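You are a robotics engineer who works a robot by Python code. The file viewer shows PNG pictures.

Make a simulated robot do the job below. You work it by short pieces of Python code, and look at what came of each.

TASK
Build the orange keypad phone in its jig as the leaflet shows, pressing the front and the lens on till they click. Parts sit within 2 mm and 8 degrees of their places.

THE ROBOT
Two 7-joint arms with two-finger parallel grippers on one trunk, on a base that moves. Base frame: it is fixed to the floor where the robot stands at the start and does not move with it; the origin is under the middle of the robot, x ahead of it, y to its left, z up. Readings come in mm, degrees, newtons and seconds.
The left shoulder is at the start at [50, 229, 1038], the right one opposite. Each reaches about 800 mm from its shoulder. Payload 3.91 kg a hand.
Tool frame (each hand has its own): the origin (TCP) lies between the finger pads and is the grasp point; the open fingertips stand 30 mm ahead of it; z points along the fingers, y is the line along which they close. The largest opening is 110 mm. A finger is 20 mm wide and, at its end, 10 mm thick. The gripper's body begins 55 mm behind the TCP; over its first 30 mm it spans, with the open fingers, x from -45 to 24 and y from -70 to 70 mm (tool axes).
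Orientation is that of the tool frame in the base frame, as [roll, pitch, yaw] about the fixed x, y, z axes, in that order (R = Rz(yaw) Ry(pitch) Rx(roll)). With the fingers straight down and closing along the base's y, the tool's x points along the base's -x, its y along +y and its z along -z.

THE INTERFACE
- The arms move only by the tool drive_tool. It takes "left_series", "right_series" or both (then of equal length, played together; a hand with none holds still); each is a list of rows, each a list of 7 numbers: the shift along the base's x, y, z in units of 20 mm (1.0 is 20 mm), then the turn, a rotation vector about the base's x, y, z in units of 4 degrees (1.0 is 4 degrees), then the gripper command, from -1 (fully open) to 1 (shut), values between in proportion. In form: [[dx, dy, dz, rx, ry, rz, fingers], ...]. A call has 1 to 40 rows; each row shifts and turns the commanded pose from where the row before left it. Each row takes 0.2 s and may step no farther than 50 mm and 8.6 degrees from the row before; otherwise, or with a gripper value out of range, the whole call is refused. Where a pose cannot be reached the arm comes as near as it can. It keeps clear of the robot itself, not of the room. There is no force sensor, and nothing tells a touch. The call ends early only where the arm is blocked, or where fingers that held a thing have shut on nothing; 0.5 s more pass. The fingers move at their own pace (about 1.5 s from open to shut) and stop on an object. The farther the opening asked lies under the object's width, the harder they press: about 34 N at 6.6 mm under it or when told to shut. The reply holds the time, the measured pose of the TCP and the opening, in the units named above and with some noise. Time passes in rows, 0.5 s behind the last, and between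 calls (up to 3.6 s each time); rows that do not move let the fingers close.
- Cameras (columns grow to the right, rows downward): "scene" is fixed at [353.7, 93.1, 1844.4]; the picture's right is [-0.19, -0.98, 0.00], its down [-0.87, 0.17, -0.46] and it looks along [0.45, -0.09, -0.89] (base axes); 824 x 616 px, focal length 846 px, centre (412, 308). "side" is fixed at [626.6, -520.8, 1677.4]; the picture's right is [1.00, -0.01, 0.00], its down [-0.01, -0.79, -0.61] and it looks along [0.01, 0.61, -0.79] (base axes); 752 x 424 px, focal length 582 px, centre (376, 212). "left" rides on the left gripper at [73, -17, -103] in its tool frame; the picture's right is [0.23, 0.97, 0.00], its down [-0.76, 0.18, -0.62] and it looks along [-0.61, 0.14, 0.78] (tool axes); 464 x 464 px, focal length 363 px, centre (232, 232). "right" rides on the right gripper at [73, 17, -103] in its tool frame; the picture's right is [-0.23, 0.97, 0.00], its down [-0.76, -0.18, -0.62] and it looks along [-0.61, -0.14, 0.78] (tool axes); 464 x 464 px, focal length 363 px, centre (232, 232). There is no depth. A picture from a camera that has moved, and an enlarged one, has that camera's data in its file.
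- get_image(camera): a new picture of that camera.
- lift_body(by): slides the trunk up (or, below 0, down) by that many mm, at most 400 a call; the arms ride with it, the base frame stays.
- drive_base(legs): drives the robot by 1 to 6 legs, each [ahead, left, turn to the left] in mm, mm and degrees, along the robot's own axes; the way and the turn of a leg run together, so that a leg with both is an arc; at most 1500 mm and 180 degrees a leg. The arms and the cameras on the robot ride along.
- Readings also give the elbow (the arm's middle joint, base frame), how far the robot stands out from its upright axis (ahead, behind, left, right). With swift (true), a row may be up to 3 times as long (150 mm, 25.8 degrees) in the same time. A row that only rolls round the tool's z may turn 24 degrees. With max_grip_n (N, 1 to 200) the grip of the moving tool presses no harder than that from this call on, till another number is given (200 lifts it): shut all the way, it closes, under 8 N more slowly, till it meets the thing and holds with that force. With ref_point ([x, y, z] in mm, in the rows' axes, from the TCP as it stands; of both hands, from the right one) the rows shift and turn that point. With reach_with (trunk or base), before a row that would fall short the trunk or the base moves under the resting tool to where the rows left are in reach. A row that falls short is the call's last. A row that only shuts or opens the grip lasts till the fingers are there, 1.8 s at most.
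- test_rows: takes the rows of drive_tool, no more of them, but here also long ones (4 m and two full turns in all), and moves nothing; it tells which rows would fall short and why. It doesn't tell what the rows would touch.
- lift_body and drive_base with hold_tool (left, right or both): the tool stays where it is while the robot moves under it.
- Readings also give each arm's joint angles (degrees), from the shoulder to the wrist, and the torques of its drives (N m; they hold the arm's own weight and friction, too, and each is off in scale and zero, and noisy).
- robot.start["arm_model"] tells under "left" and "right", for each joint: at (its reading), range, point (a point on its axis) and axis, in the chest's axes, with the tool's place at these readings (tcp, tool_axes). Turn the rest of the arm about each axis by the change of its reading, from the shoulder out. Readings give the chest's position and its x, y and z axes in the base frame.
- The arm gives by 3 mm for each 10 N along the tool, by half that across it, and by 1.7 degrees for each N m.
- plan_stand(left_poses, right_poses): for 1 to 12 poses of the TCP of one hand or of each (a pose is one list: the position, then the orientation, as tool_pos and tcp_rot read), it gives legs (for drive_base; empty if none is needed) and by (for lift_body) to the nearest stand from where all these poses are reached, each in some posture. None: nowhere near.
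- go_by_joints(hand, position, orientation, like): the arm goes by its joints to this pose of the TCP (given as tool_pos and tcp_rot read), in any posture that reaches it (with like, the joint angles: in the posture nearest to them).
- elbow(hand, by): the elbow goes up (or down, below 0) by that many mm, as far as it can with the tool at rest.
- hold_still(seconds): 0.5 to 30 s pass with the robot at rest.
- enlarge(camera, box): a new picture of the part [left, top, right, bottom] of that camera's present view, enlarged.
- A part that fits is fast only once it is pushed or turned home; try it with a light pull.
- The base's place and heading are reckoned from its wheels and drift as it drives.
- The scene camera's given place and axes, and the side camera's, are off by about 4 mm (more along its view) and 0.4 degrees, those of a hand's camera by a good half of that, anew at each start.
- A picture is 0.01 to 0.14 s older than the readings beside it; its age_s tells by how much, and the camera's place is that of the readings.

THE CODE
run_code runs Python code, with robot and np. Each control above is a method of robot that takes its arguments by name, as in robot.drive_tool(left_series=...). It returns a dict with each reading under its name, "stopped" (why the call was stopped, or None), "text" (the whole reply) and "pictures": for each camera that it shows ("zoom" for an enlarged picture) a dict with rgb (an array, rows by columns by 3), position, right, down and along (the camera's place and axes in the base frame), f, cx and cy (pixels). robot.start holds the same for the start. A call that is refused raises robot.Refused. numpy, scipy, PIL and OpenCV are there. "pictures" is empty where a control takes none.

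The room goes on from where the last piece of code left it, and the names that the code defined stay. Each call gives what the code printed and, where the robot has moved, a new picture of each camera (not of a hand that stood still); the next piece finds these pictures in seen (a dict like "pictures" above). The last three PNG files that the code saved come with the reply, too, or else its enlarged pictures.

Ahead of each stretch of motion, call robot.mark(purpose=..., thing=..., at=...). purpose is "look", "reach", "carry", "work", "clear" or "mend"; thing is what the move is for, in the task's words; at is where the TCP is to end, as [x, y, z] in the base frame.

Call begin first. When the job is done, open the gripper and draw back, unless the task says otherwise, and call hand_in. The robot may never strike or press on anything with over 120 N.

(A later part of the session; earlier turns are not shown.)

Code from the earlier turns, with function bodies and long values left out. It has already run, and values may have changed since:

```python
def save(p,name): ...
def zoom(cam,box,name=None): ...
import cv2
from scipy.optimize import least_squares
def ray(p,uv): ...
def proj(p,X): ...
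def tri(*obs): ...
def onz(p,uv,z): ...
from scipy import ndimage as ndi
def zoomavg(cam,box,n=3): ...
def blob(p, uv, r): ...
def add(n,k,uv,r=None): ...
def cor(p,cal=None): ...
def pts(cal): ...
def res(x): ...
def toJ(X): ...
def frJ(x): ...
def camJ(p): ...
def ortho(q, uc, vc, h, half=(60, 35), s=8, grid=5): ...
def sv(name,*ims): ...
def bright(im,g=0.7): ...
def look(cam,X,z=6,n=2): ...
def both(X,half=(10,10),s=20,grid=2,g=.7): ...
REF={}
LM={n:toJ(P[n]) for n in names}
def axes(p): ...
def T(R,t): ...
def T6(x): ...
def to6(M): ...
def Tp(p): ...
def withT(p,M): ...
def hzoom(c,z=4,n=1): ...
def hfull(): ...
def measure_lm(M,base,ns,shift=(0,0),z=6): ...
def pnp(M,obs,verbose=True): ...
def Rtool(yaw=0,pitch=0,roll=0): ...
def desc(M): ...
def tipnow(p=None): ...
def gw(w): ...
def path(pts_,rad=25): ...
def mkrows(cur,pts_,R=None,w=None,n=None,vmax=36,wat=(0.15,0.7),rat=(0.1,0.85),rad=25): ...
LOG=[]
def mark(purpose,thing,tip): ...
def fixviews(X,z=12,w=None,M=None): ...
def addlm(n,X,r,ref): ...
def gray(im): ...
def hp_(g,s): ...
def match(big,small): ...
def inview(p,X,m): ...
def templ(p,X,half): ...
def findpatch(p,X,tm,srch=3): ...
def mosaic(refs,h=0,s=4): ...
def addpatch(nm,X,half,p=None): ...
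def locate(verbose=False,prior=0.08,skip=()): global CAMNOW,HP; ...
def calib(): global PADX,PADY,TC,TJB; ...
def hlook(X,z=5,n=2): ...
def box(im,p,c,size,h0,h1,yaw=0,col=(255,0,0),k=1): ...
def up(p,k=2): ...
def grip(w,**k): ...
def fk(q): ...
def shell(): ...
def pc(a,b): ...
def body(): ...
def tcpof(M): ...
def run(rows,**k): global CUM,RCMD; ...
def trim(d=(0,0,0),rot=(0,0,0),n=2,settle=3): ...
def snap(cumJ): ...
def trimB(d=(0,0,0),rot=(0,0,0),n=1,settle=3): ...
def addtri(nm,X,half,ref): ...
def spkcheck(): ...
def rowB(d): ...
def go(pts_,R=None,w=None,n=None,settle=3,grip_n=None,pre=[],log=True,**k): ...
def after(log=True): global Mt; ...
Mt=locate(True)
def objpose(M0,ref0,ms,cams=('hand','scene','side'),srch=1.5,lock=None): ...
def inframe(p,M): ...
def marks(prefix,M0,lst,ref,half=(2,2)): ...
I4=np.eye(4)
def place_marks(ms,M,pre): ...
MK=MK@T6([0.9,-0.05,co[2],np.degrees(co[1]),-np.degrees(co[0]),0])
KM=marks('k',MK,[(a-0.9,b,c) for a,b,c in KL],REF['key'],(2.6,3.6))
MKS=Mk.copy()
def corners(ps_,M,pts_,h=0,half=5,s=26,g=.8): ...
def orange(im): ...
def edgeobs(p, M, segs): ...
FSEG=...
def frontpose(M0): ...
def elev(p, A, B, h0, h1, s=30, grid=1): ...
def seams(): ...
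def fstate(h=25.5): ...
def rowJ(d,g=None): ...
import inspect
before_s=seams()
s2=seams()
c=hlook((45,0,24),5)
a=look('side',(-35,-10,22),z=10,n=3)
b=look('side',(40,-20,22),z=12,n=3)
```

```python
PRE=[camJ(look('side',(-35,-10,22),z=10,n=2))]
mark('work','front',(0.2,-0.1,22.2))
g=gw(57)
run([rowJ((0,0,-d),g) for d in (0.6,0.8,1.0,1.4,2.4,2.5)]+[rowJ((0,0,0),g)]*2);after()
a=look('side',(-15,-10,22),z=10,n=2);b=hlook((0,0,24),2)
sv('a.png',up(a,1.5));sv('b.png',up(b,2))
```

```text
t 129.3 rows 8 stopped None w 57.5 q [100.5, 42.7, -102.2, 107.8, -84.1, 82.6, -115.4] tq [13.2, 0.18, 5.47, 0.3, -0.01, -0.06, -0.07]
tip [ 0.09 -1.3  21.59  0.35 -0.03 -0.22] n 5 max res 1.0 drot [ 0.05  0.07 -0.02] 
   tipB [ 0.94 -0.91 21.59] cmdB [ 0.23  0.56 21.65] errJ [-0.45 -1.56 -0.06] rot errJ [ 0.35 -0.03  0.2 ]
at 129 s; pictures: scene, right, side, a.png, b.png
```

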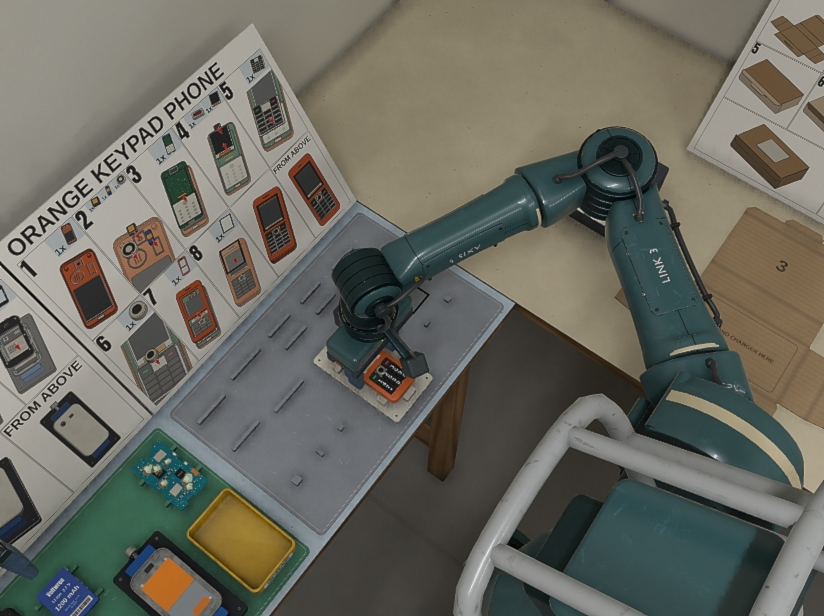

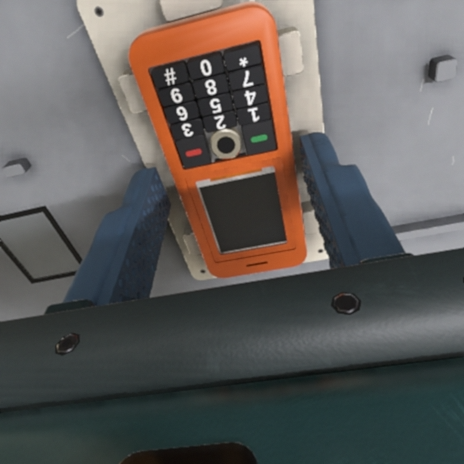

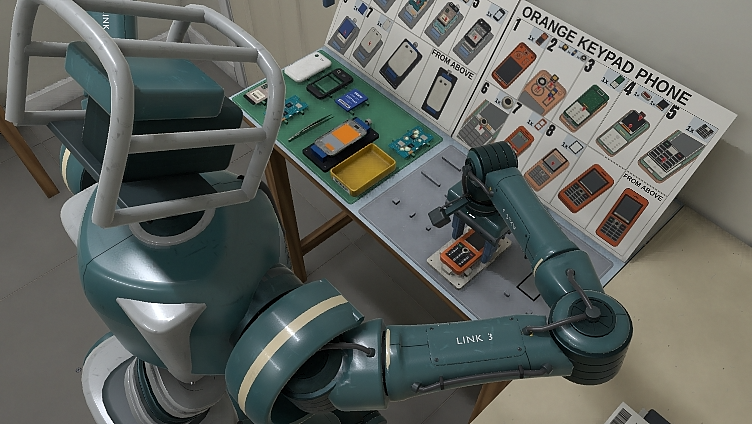

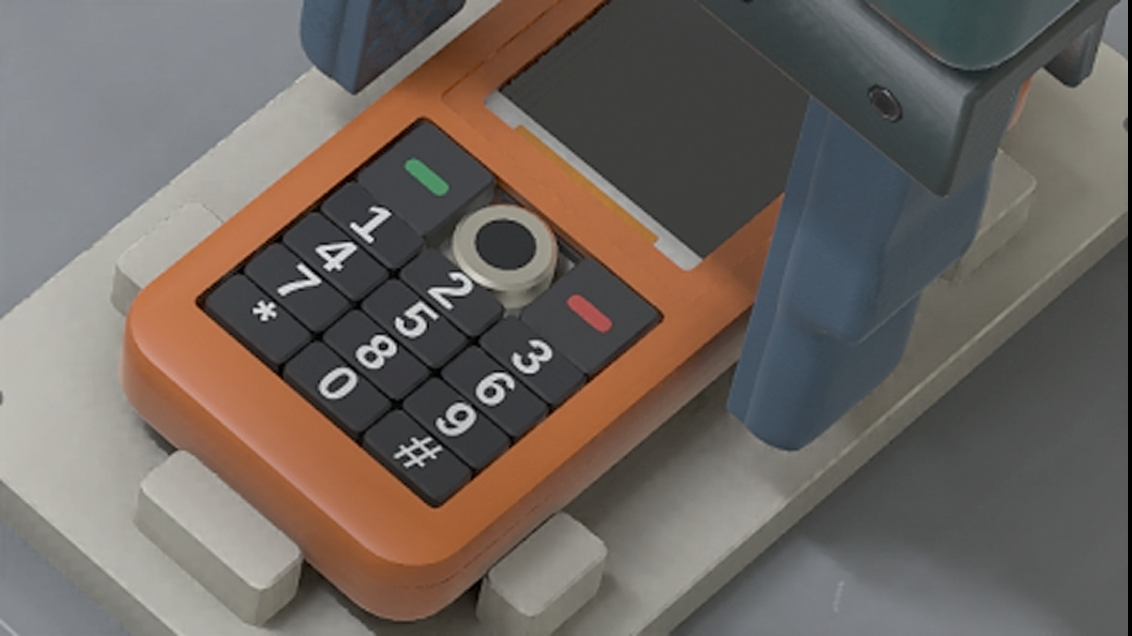

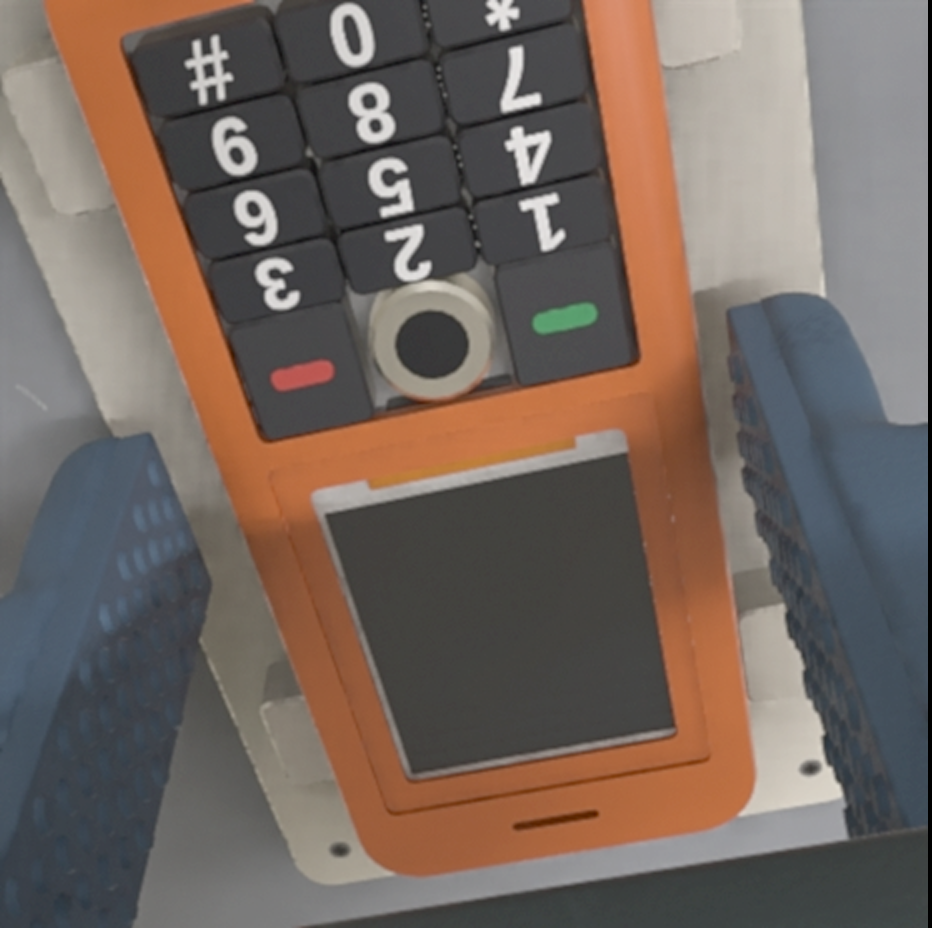

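```python
mark('work','front',(0.2,-0.1,24.5))
run([rowJ((0,0.45,0),1.0)]*2+[rowJ((0,0,0),1.0)]*4+[rowJ((0,0,1.0),1.0)]*3+[rowJ((0,0,0),1.0)],max_grip_n=8);after()
fstate(25.5)
a=look('side',(-35,-10,22),z=10,n=2);b=look('scene',(-40,10,22),z=10,n=2)
sv('a.png',up(a,1.5));sv('b.png',up(b,1.3))
```

```text
t 132.1 rows 10 stopped None w 49.8 q [100.8, 42.5, -102.0, 107.8, -83.9, 82.9, -115.2] tq [13.59, -0.36, 5.5, 0.03, -0.01, -0.03, -0.11]
tip [ 0.07 -0.32 24.16  0.3  -0.15 -0.21] n 5 max res 1.1 drot [ 0.04  0.   -0.12] 
   tipB [ 0.27 -0.19 24.16] cmdB [-0.37  1.23 24.65] errJ [-0.47 -1.48 -0.49] rot errJ [ 0.29 -0.15  0.21]
{'slot hand': array([ 0.06, -0.01]), 'near scene': [0.45, 0.35], 'near side': [], 'near hand': [0.65, 0.6, 0.55]}
at 132 s; pictures: scene, right, side, a.png, b.png
```

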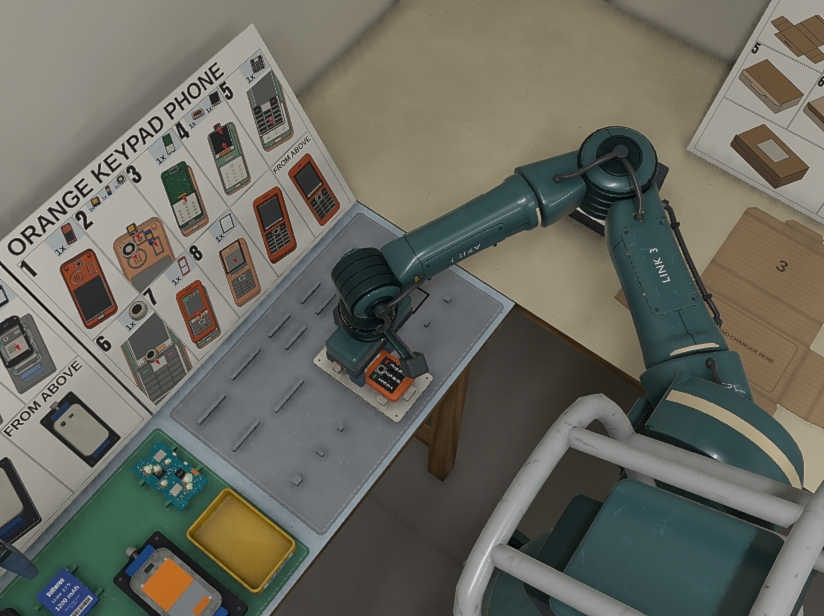

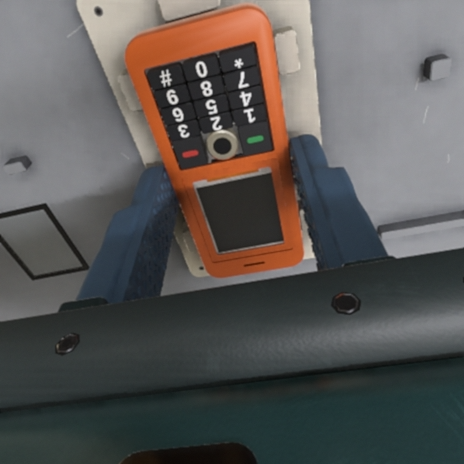

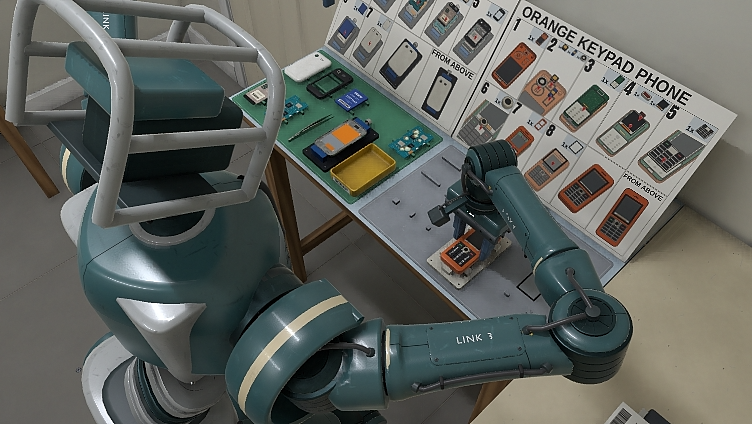

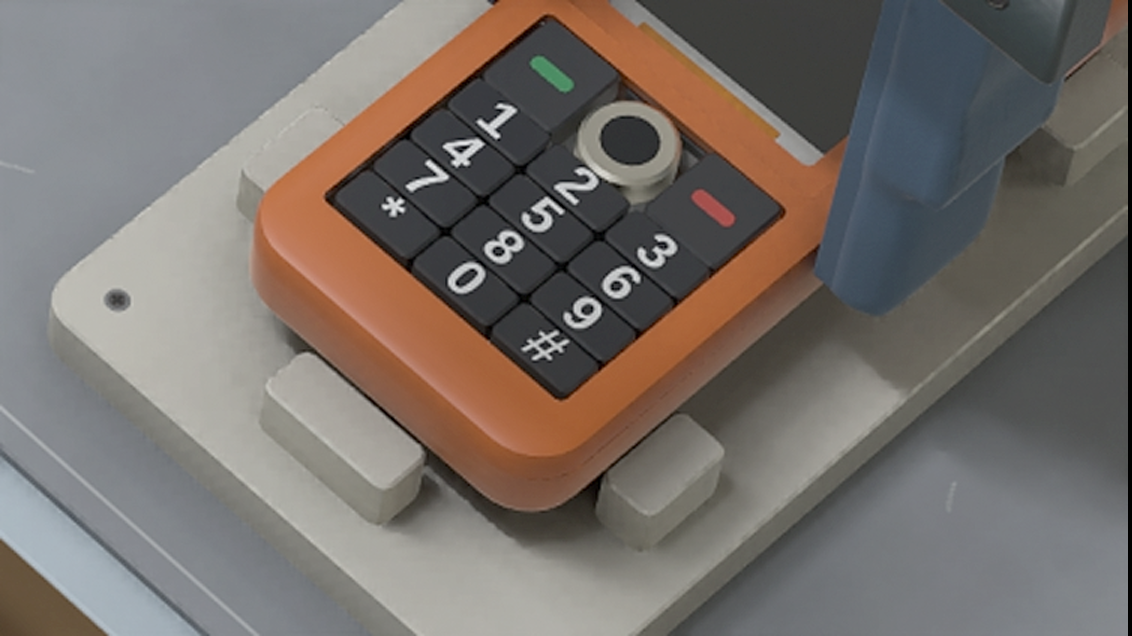

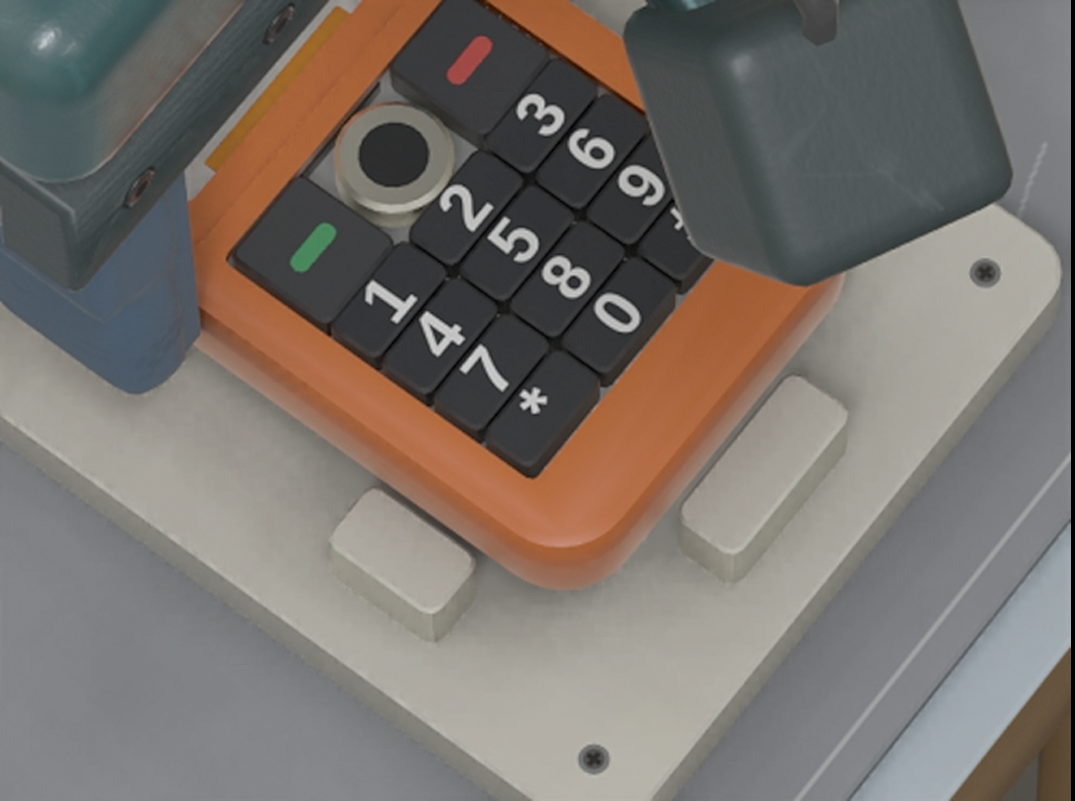

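```python
print(KM,to6(MKS),to6(MK))
```

```text
['k0', 'k1', 'k2', 'k3', 'k4', 'k5', 'k6', 'k7', 'k8', 'k9'] [-27.23   0.07  25.52  -0.12  -0.23  -0.41] [  98.05 -132.88    9.61    0.22  -11.12   -2.08]
at 132 s; pictures: none, as the robot has not moved
```

```python
print([LM[k] for k in KM[:3]])
Mx=objpose(T6([0,0,2.2,0,0,0])@MKS,I4,KM,srch=2)
fstate(27.7)
sv('a.png',*seams())
```

```text
[array([12.93, 12.81, -0.01]), array([ 12.94, -12.9 ,  -0.01]), array([ 3.56, 12.42,  0.01])]
obj [-26.9   -0.42  27.98   0.11   0.18   0.07] {'right': 10, 'scene': 9, 'side': 10} res med 0.39 max 1.0
{'slot hand': array([0.02, 0.11]), 'near scene': [-0.1, -0.2], 'near side': [0.65, 0.65, 0.55], 'near hand': [0.2, 0.15, 0.1]}
at 132 s; pictures: a.png
```

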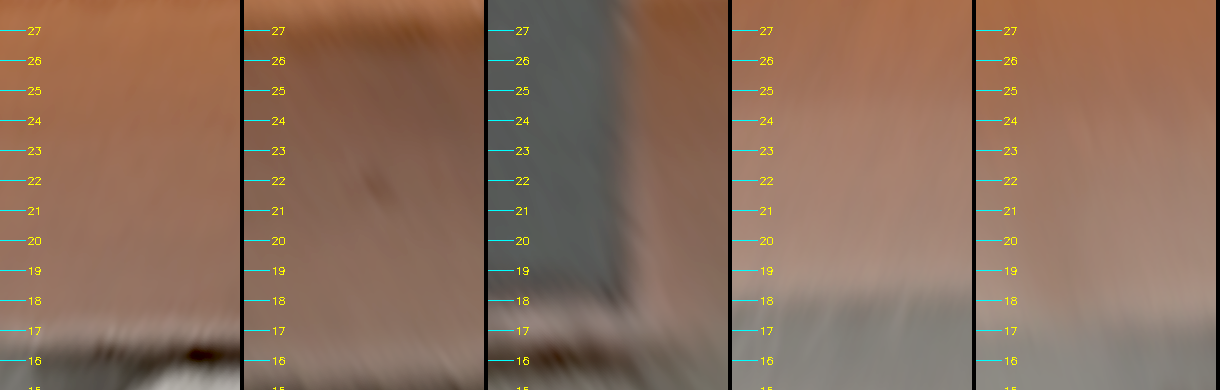

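```python
mark('work','front',(0.1,-0.2,21.6))
run([rowJ((0,0,-1.0),1.0)]*3+[rowJ((0,0,0),1.0)])
mark('clear','front',(0.1,-0.2,21.6))
grip(57);after()
MK2=objpose(MKS,I4,KM,srch=1.5)
fstate(25.5)
```

```text
t 133.1 rows 4 stopped None w 49.8 q [100.5, 42.5, -102.1, 107.8, -84.2, 82.6, -115.2] tq [12.79, -0.76, 5.33, -0.13, -0.11, -0.16, -0.06]
t 133.7 rows 1 stopped None w 56.9 q [100.5, 42.5, -102.1, 107.8, -84.2, 82.6, -115.2] tq [12.67, -0.55, 5.4, -0.3, -0.06, -0.12, -0.06]
tip [ 0.15 -0.27 21.87  0.31 -0.21 -0.19] n 5 max res 0.5 drot [ 0.07  0.02 -0.06] 
   tipB [ 0.3  -0.1  21.87] cmdB [-0.37  1.23 21.65] errJ [-0.39 -1.43  0.22] rot errJ [ 0.31 -0.21  0.23]
obj [-26.82  -0.42  25.49  -0.03   0.04   0.06] {'right': 10, 'scene': 9, 'side': 10} res med 0.20 max 0.9
{'slot hand': array([-0.03,  0.18]), 'near scene': [-0.1, -0.2], 'near side': [0.55, 0.45, 0.45], 'near hand': [0.2, 0.15, 0.1]}
at 134 s; pictures: scene, right, side, 1753_zoom.png, 1754_zoom.png, 1755_zoom.png
```

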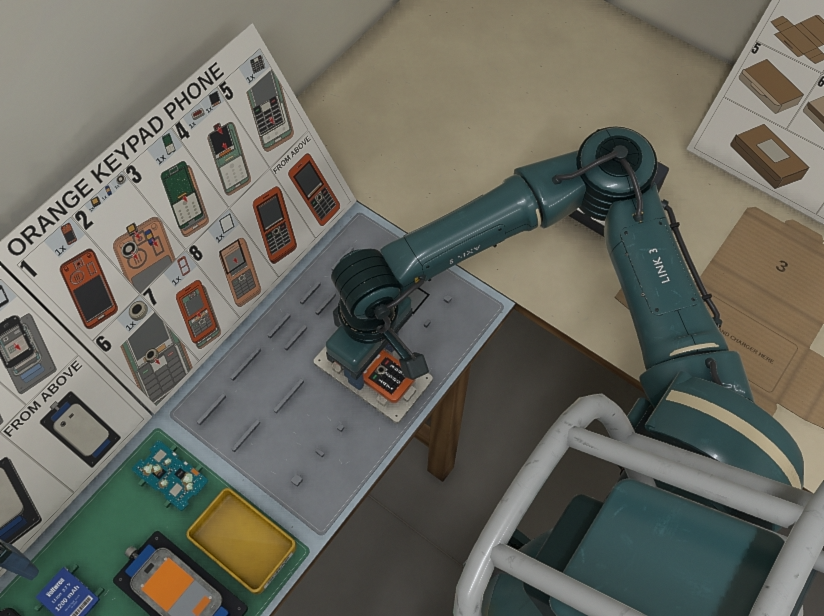

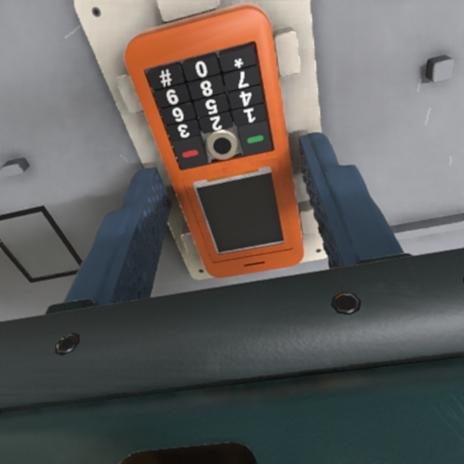

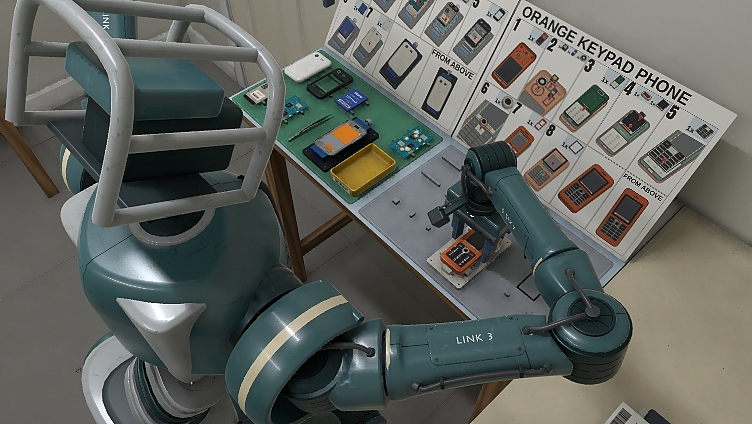

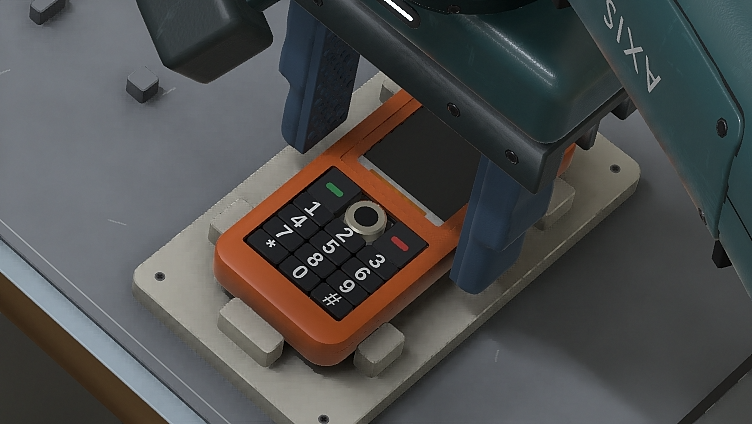

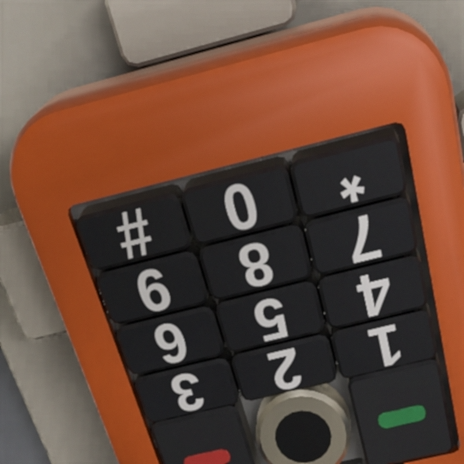

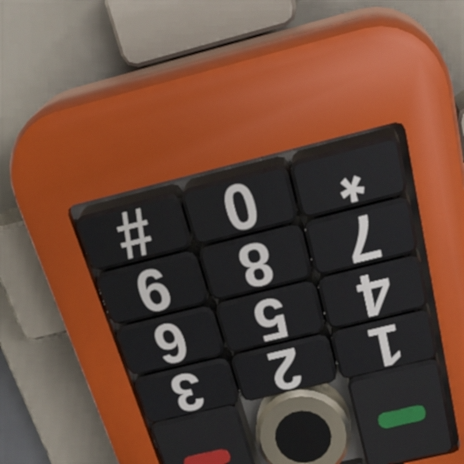

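```python
BIAS=np.array([0,-0.6,0.45])
mark('reach','lens',(32.7,-120.1,0.6))
go([(0,-0.3,48),(32.7,-120.1,48),(32.7,-120.1,5)],Rtool(0.3,0,-0.2),w=46,rad=18,wat=(0.3,0.7))
ps,ims=fixviews((32.7,-120,1),z=9,w=46,M=Mt)
b=hlook((32.7,-120,1),2.5)
sv('a.png',*ims);sv('b.png',up(b,2))
```

```text
t 136.6 rows 14 stopped None w 44.9 q [98.8, 55.9, -103.7, 100.4, -86.7, 82.8, -136.0] tq [12.66, -0.39, 5.81, 0.16, -0.06, -0.04, -0.06]
tip [  32.55 -120.58    5.26   -0.23   -0.23    0.1 ] n 3 max res 0.4 drot [ 0.04  0.02 -0.08] 
   tipB [104.83 -67.89   5.27] cmdB [104.22 -66.99   4.56] errJ [-0.15 -1.08  0.71] rot errJ [-0.03 -0.23 -0.2 ]
   miss [-0.15 -0.48  0.26]
at 137 s; pictures: scene, right, side, a.png, b.png
```

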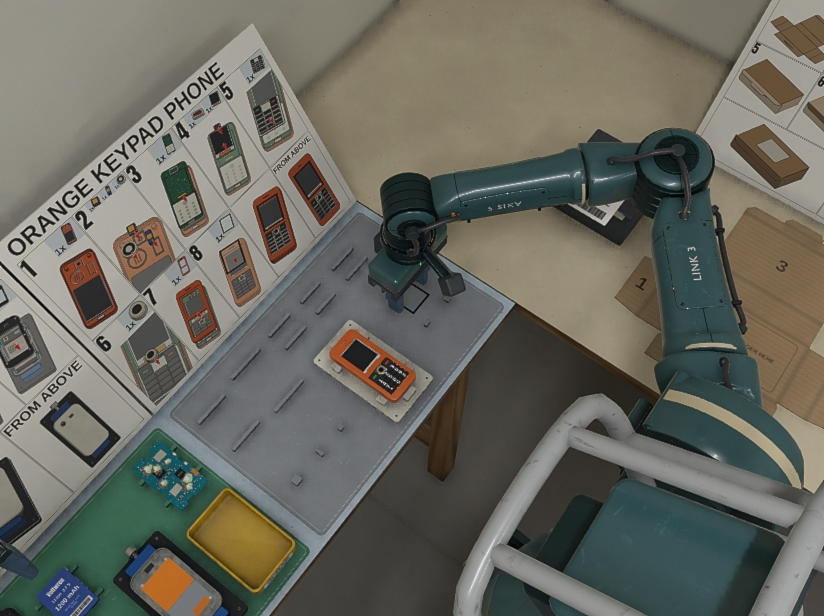

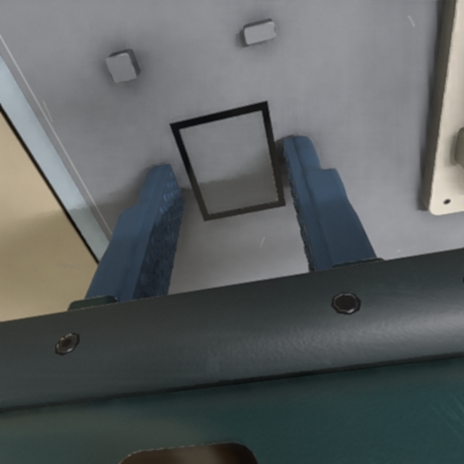

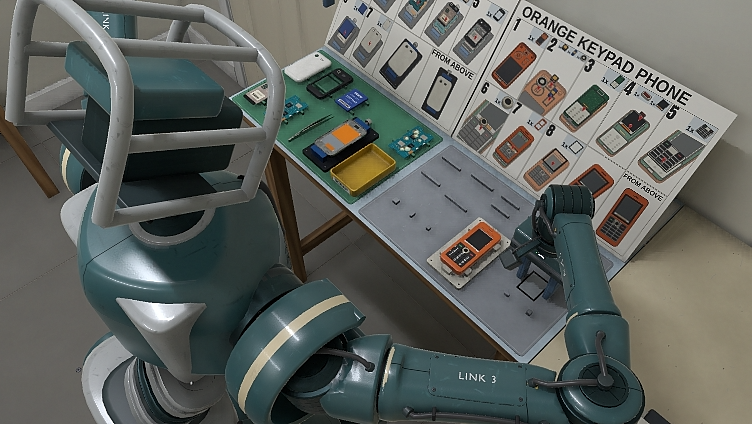

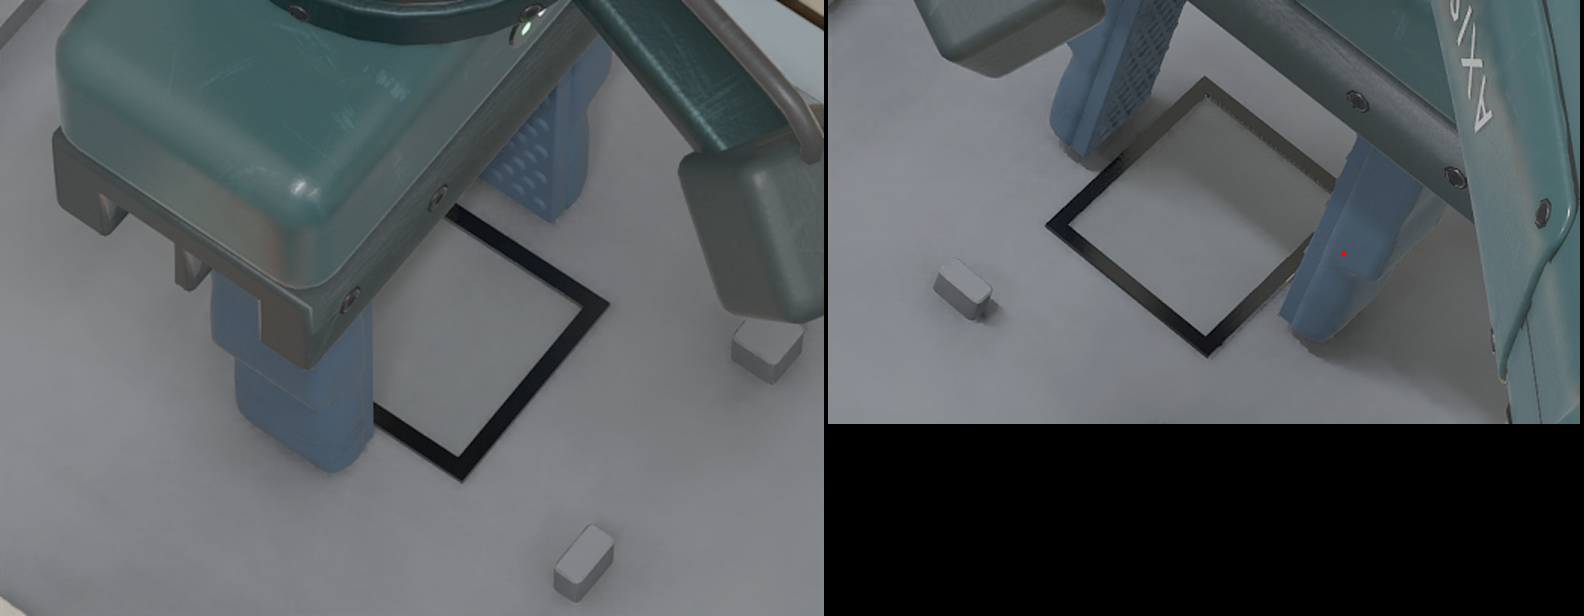

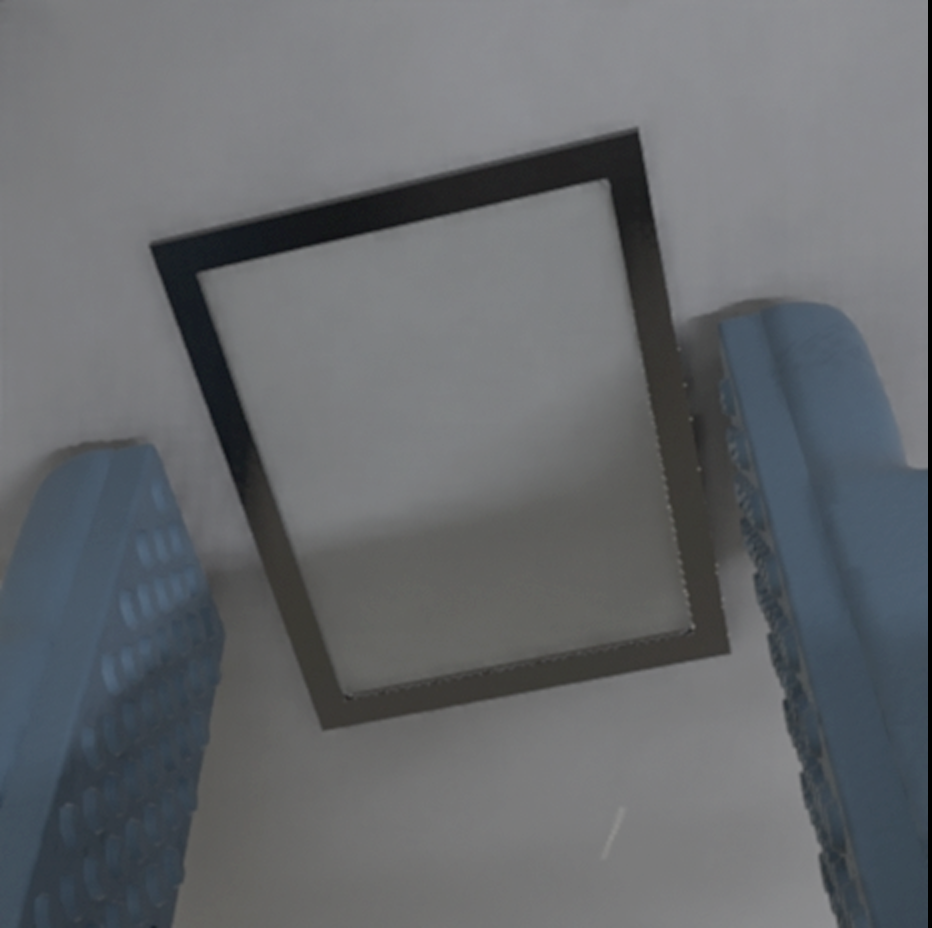

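```python
ML0=T6([32.7,-120.1,1,0,0,0.3])
cs=[(24.55,19.4),(24.55,-19.4),(-24.55,19.4),(-24.55,-19.4)]
ims=[]
for c_ in cs:
    X=(ML0@np.r_[c_,0,1])[:3]
    ps=[camJ(look('scene',X,z=20)),camJ(look('side',X,z=16)),hlook(X,6)]
    ims+=corners(ps,ML0,[(c_[0]*.93,c_[1]*.92)],0,5,28)
sv('a.png',*ims)
PH=[camJ(look('scene',(20,0,25),z=12,n=3)),camJ(look('side',(20,0,25),z=10,n=3))]
MP=T6([0.3,-0.35,25.4,0,0,0.05])
sv('b.png',*corners(PH,MP,[(44,18.5),(44,-18.5),(-3.5,18.5),(-3.5,-18.5)],0,5,28))
sv('c.png',*[bright(p['rgb']) for p in PH])
```

```text
at 137 s; pictures: a.png, b.png, c.png
```

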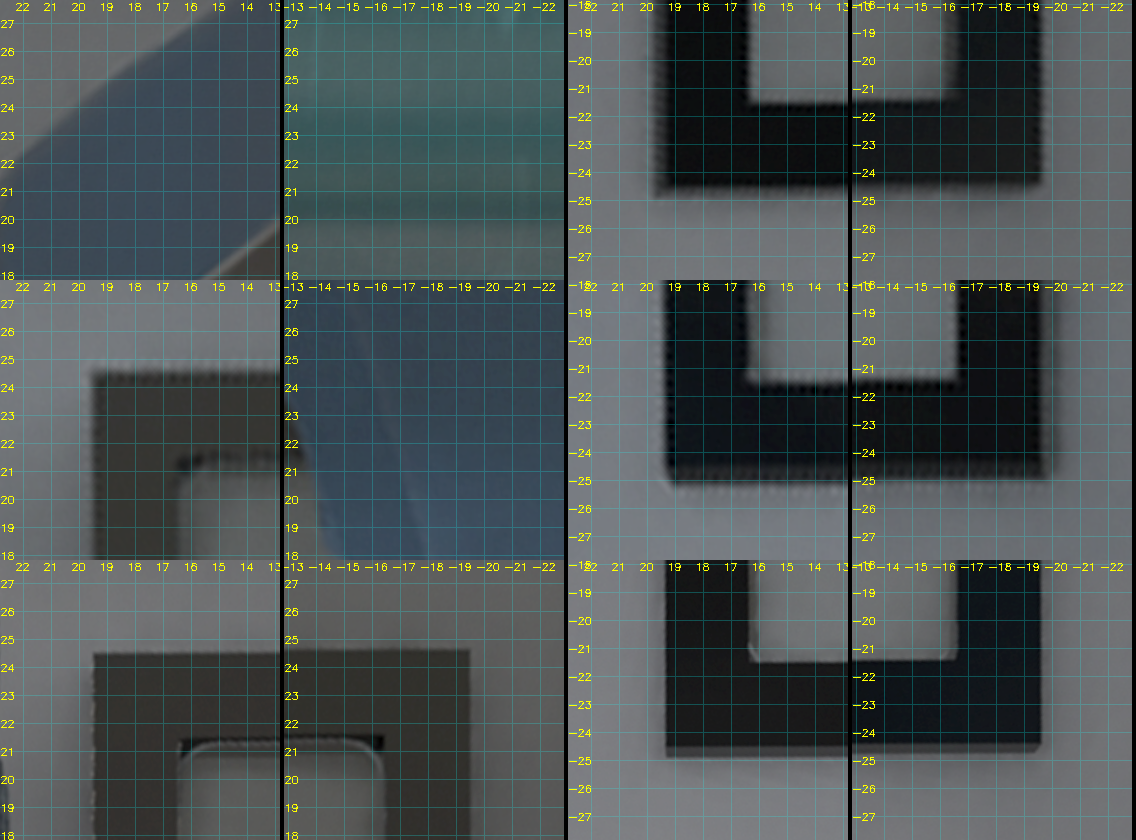

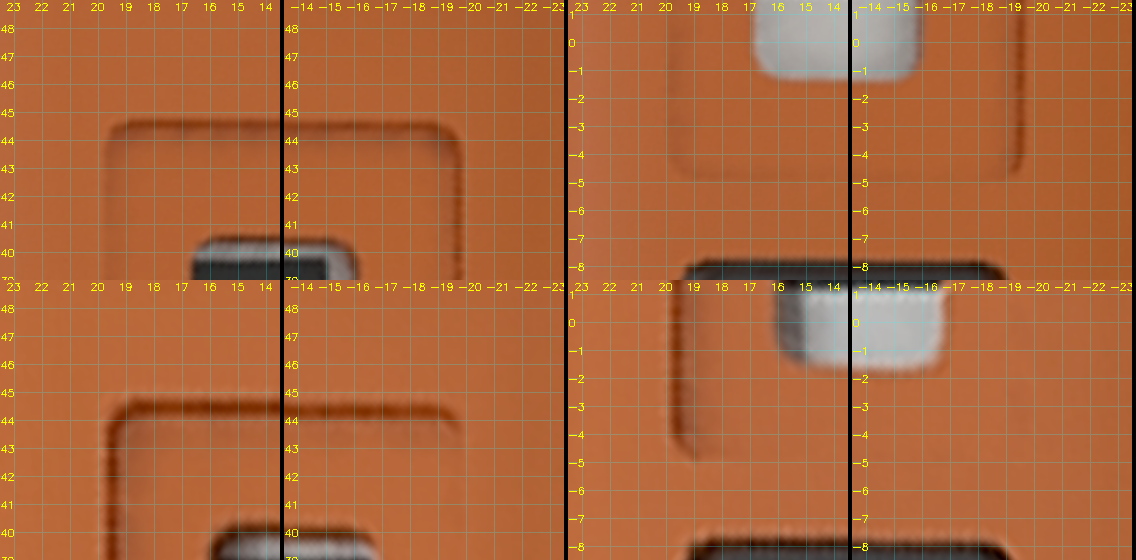

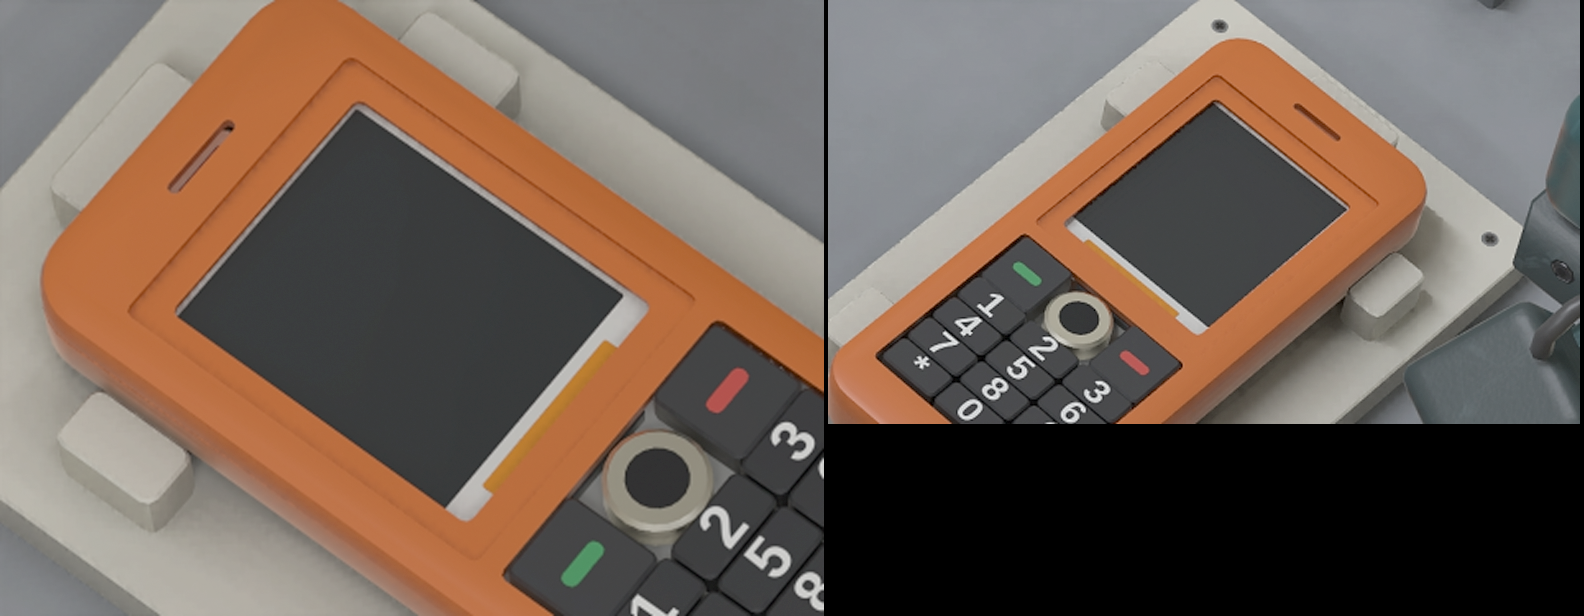

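```python
run([rowJ((0.05,0.1,-d)) for d in (1.8,1.8,1.4)]+[rowJ((0,0,0))]*2);after()
ps,ims=fixviews((25,-120,1),z=12,w=45,M=Mt)
b=hlook((32.7,-120,1),2.5)
sv('a.png',*ims);sv('b.png',up(b,2))
```

```text
t 137.7 rows 5 stopped None w 44.9 q [98.2, 55.7, -103.8, 100.2, -87.0, 82.3, -135.9] tq [12.54, -0.4, 5.19, 0.35, -0.07, -0.1, -0.09]
tip [  33.4  -119.9     0.95   -0.26   -0.2     0.05] n 2 max res 0.1 drot [ 0.01  0.01 -0.02] 
   tipB [105.01 -66.82   0.96] cmdB [104.13 -66.67  -0.44] errJ [ 0.55 -0.7   1.4 ] rot errJ [-0.06 -0.2  -0.25]
at 138 s; pictures: scene, right, side, a.png, b.png
```

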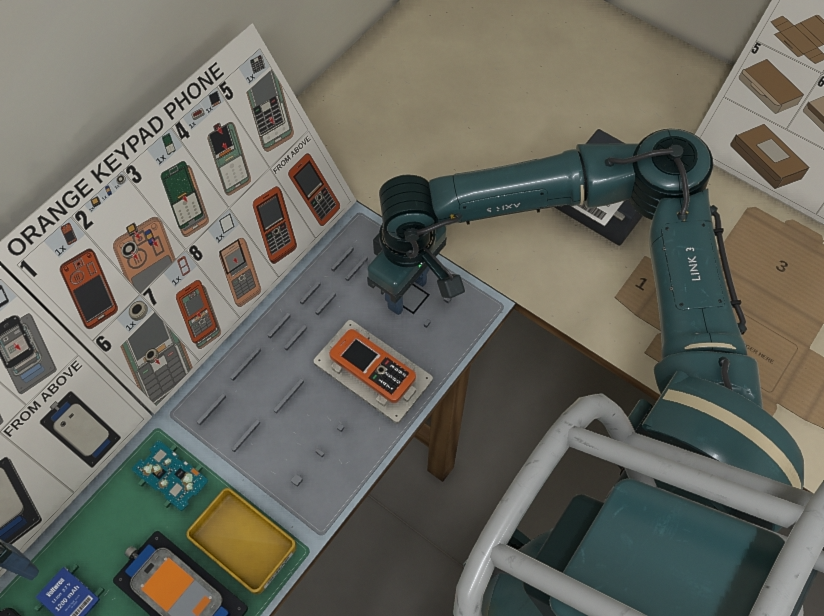

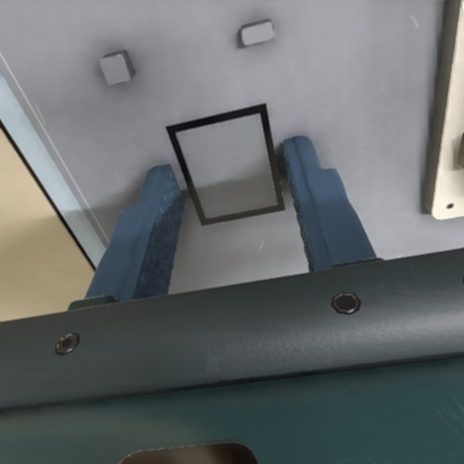

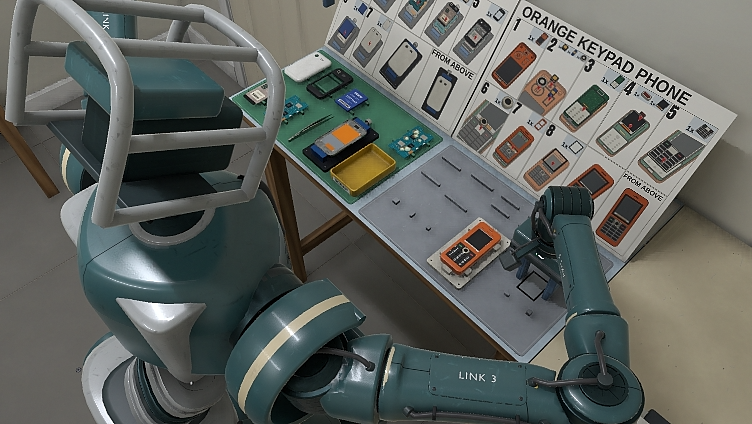

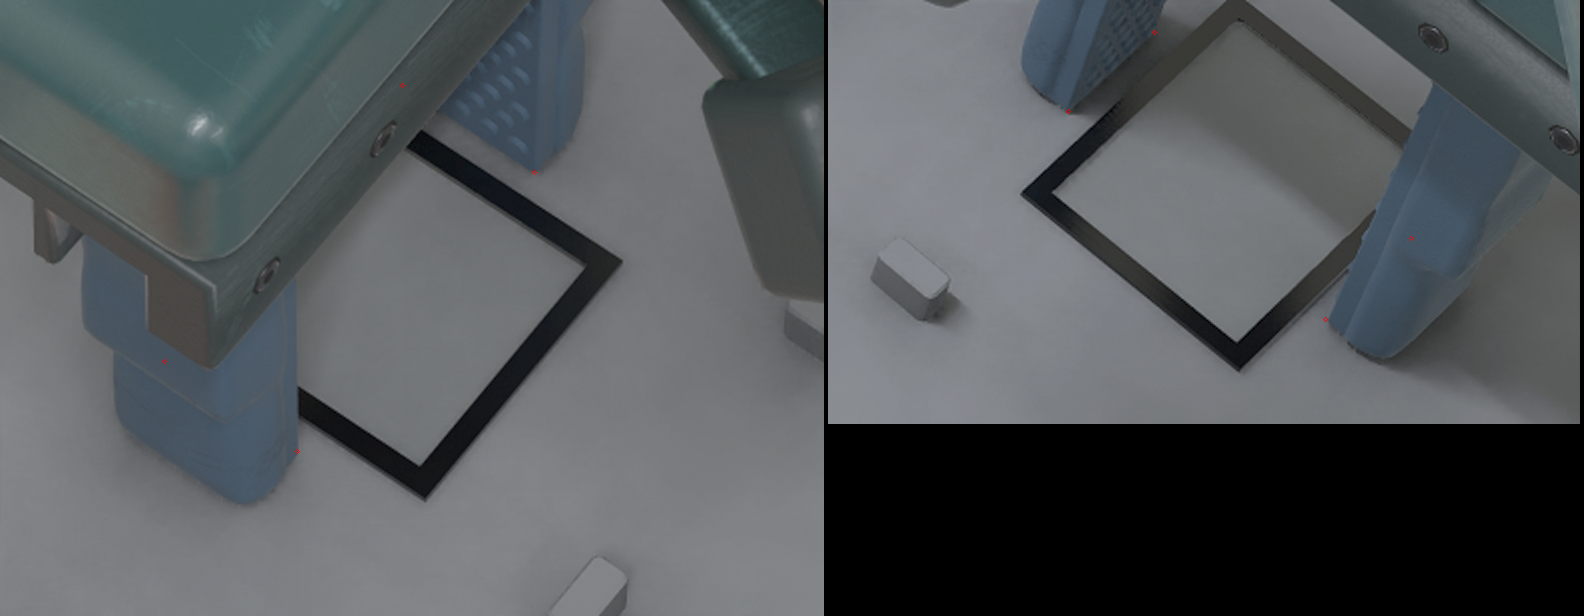

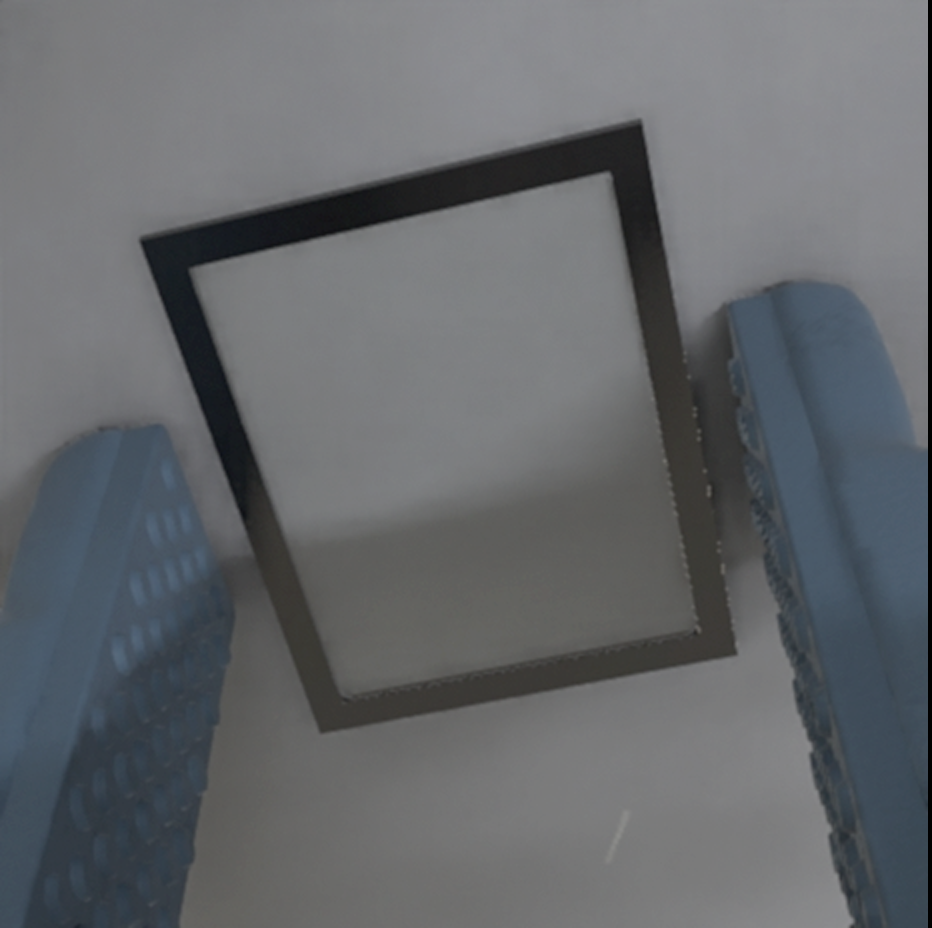

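```python
LU,LV=24.5,19.42
LSEG=[((LU,v,0),(1,0,0)) for v in(-15,0,15)]+[((-LU,v,0),(-1,0,0)) for v in(-15,0,15)]+[((u,LV,0),(0,1,0)) for u in(-21,-15,15,21)]+[((u,-LV,0),(0,-1,0)) for u in(-21,-15,15,21)]
LSEG+=[((-21.45,v,0),(1,0,0)) for v in(-12,0,12)]
def darkedges(p,M,segs,rng=1.3):
    out=[];q=inframe(p,M);o=p['rgb'].astype('f4').max(-1);cpos=np.array(q['position'])
    for X,nrm in segs:
        X=np.array(X,float);nrm=np.array(nrm,float);tg=np.cross([0,0,1],nrm)
        if not inview(q,X,2.5):continue
        if (cpos-X)@nrm>0.03*np.linalg.norm(cpos-X):continue   # side face visible
        s=np.arange(-rng,rng+.01,0.04);P_=X+s[:,None,None]*nrm+np.linspace(-1.5,1.5,21)[None,:,None]*tg
        uv=(proj(q,P_)-.5).astype('f4');pa=cv2.remap(o,uv[...,0],uv[...,1],cv2.INTER_LINEAR);pr=pa.mean(1)
        g=ndi.gaussian_filter1d(pr,2,order=1);i=g.argmax();con=pr[min(i+8,len(s)-1)]-pr[max(i-8,0)]
        if con>14 and 3<i<len(s)-4 and pa.std(1).mean()<con*.15:out.append((p,X,nrm,proj(q,X+s[i]*nrm)))
    return out
def lenspose(M0,cams=('hand','scene','side'),sig=(3,3,3,1,1,3),its=2):
    ps=[camJ(look(k,M0[:3,3],z=9)) for k in cams if k!='hand']
    if 'hand' in cams:ps+=[hlook((M0@[a*17,b*13,0,1])[:3],6) for a in(-1,1) for b in (-1,1)]
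    M=M0
    for it in range(its):
        ob=sum([darkedges(p,M,LSEG) for p in ps],[])
        def f(x):
            MM=M0@T6(x);return np.r_[[(onz(inframe(p,MM),uv,0)-X)@n/(0.05 if p['cam']=='right' else .1) for p,X,n,uv in ob],x/np.array(sig)]
        s=least_squares(f,np.zeros(6),loss='soft_l1');M=M0@T6(s.x)
    print('lens',to6(M),{k:sum(o[0]['cam']==k for o in ob) for k in('right','scene','side')},'res med %.2f max %.1f'%(np.median(abs(s.fun[:-6])),abs(s.fun[:-6]).max()),'rel tip',M[:3,3]-Mt[:3,3])
    return M
ML0=T6([32.75,-120.18,1,0,0,0.4])
lenspose(ML0,('scene','side'),sig=(3,3,3,.01,.01,3));lenspose(ML0,('hand',),sig=(3,3,3,.01,.01,3));ML=lenspose(ML0)
for r in LOG[-2:]:print(r['right_tool_pos'] if 'right_tool_pos' in r else r.keys())
```

```text
lens [  32.58 -120.12    1.26    0.     -0.      0.5 ] {'right': 0, 'scene': 5, 'side': 8} res med 0.27 max 0.9 rel tip [-0.82 -0.22  0.31]
lens [  32.63 -120.14    1.3    -0.      0.      0.41] {'right': 14, 'scene': 0, 'side': 0} res med 0.41 max 1.1 rel tip [-0.78 -0.24  0.35]
lens [  32.61 -120.13    1.31   -0.15    0.      0.39] {'right': 14, 'scene': 5, 'side': 8} res med 0.31 max 1.3 rel tip [-0.79 -0.23  0.36]
[911.1, -12.0, 837.0]
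[910.2, -10.2, 832.6]
at 138 s; pictures: 1833_zoom.png, 1834_zoom.png, 1835_zoom.png
```

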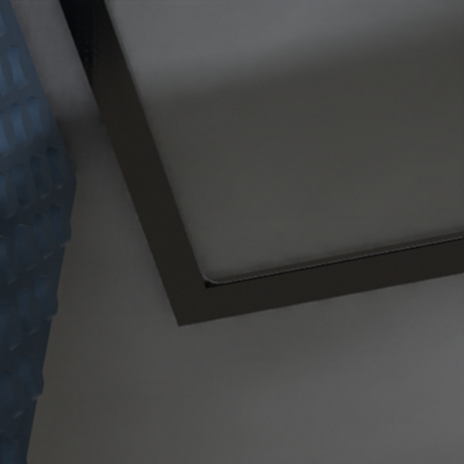

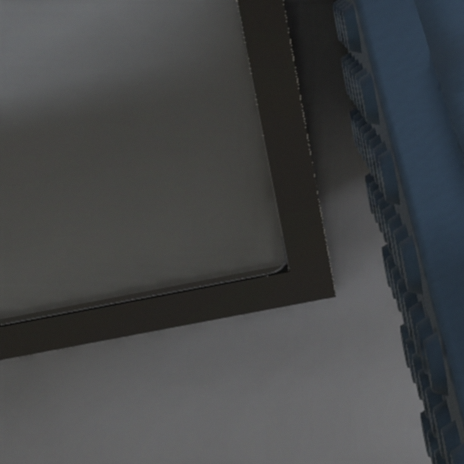

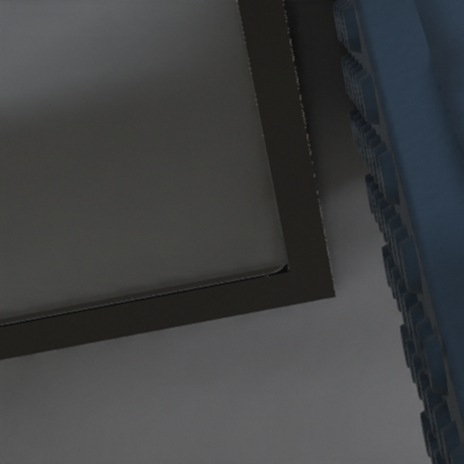

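```python
run([rowJ((0,0,-0.6))]+[rowJ((0,0,0),1.0)]*3,max_grip_n=8);after()
ML=lenspose(ML)
ps,ims=fixviews((25,-120,1),z=12)
b=hlook((32.7,-120,1),2.5)
sv('a.png',*ims);sv('b.png',up(b,2))
```

```text
t 139.2 rows 4 stopped None w 38.5 q [98.1, 55.7, -103.7, 100.1, -86.9, 82.2, -136.0] tq [11.27, -0.9, 4.39, 0.14, -0.11, -0.04, -0.13]
tip [  33.34 -119.39    0.87    0.01   -0.23    0.1 ] n 3 max res 0.4 drot [0.02 0.03 0.02] 
   tipB [104.62 -66.48   0.88] cmdB [104.13 -66.67  -1.04] errJ [ 0.49 -0.19  1.92] rot errJ [ 0.21 -0.23 -0.2 ]
lens [  32.82 -119.4     1.28   -0.23    0.02   -0.03] {'right': 12, 'scene': 5, 'side': 9} res med 0.30 max 1.4 rel tip [-0.52 -0.    0.4 ]
at 139 s; pictures: scene, right, side, a.png, b.png
```

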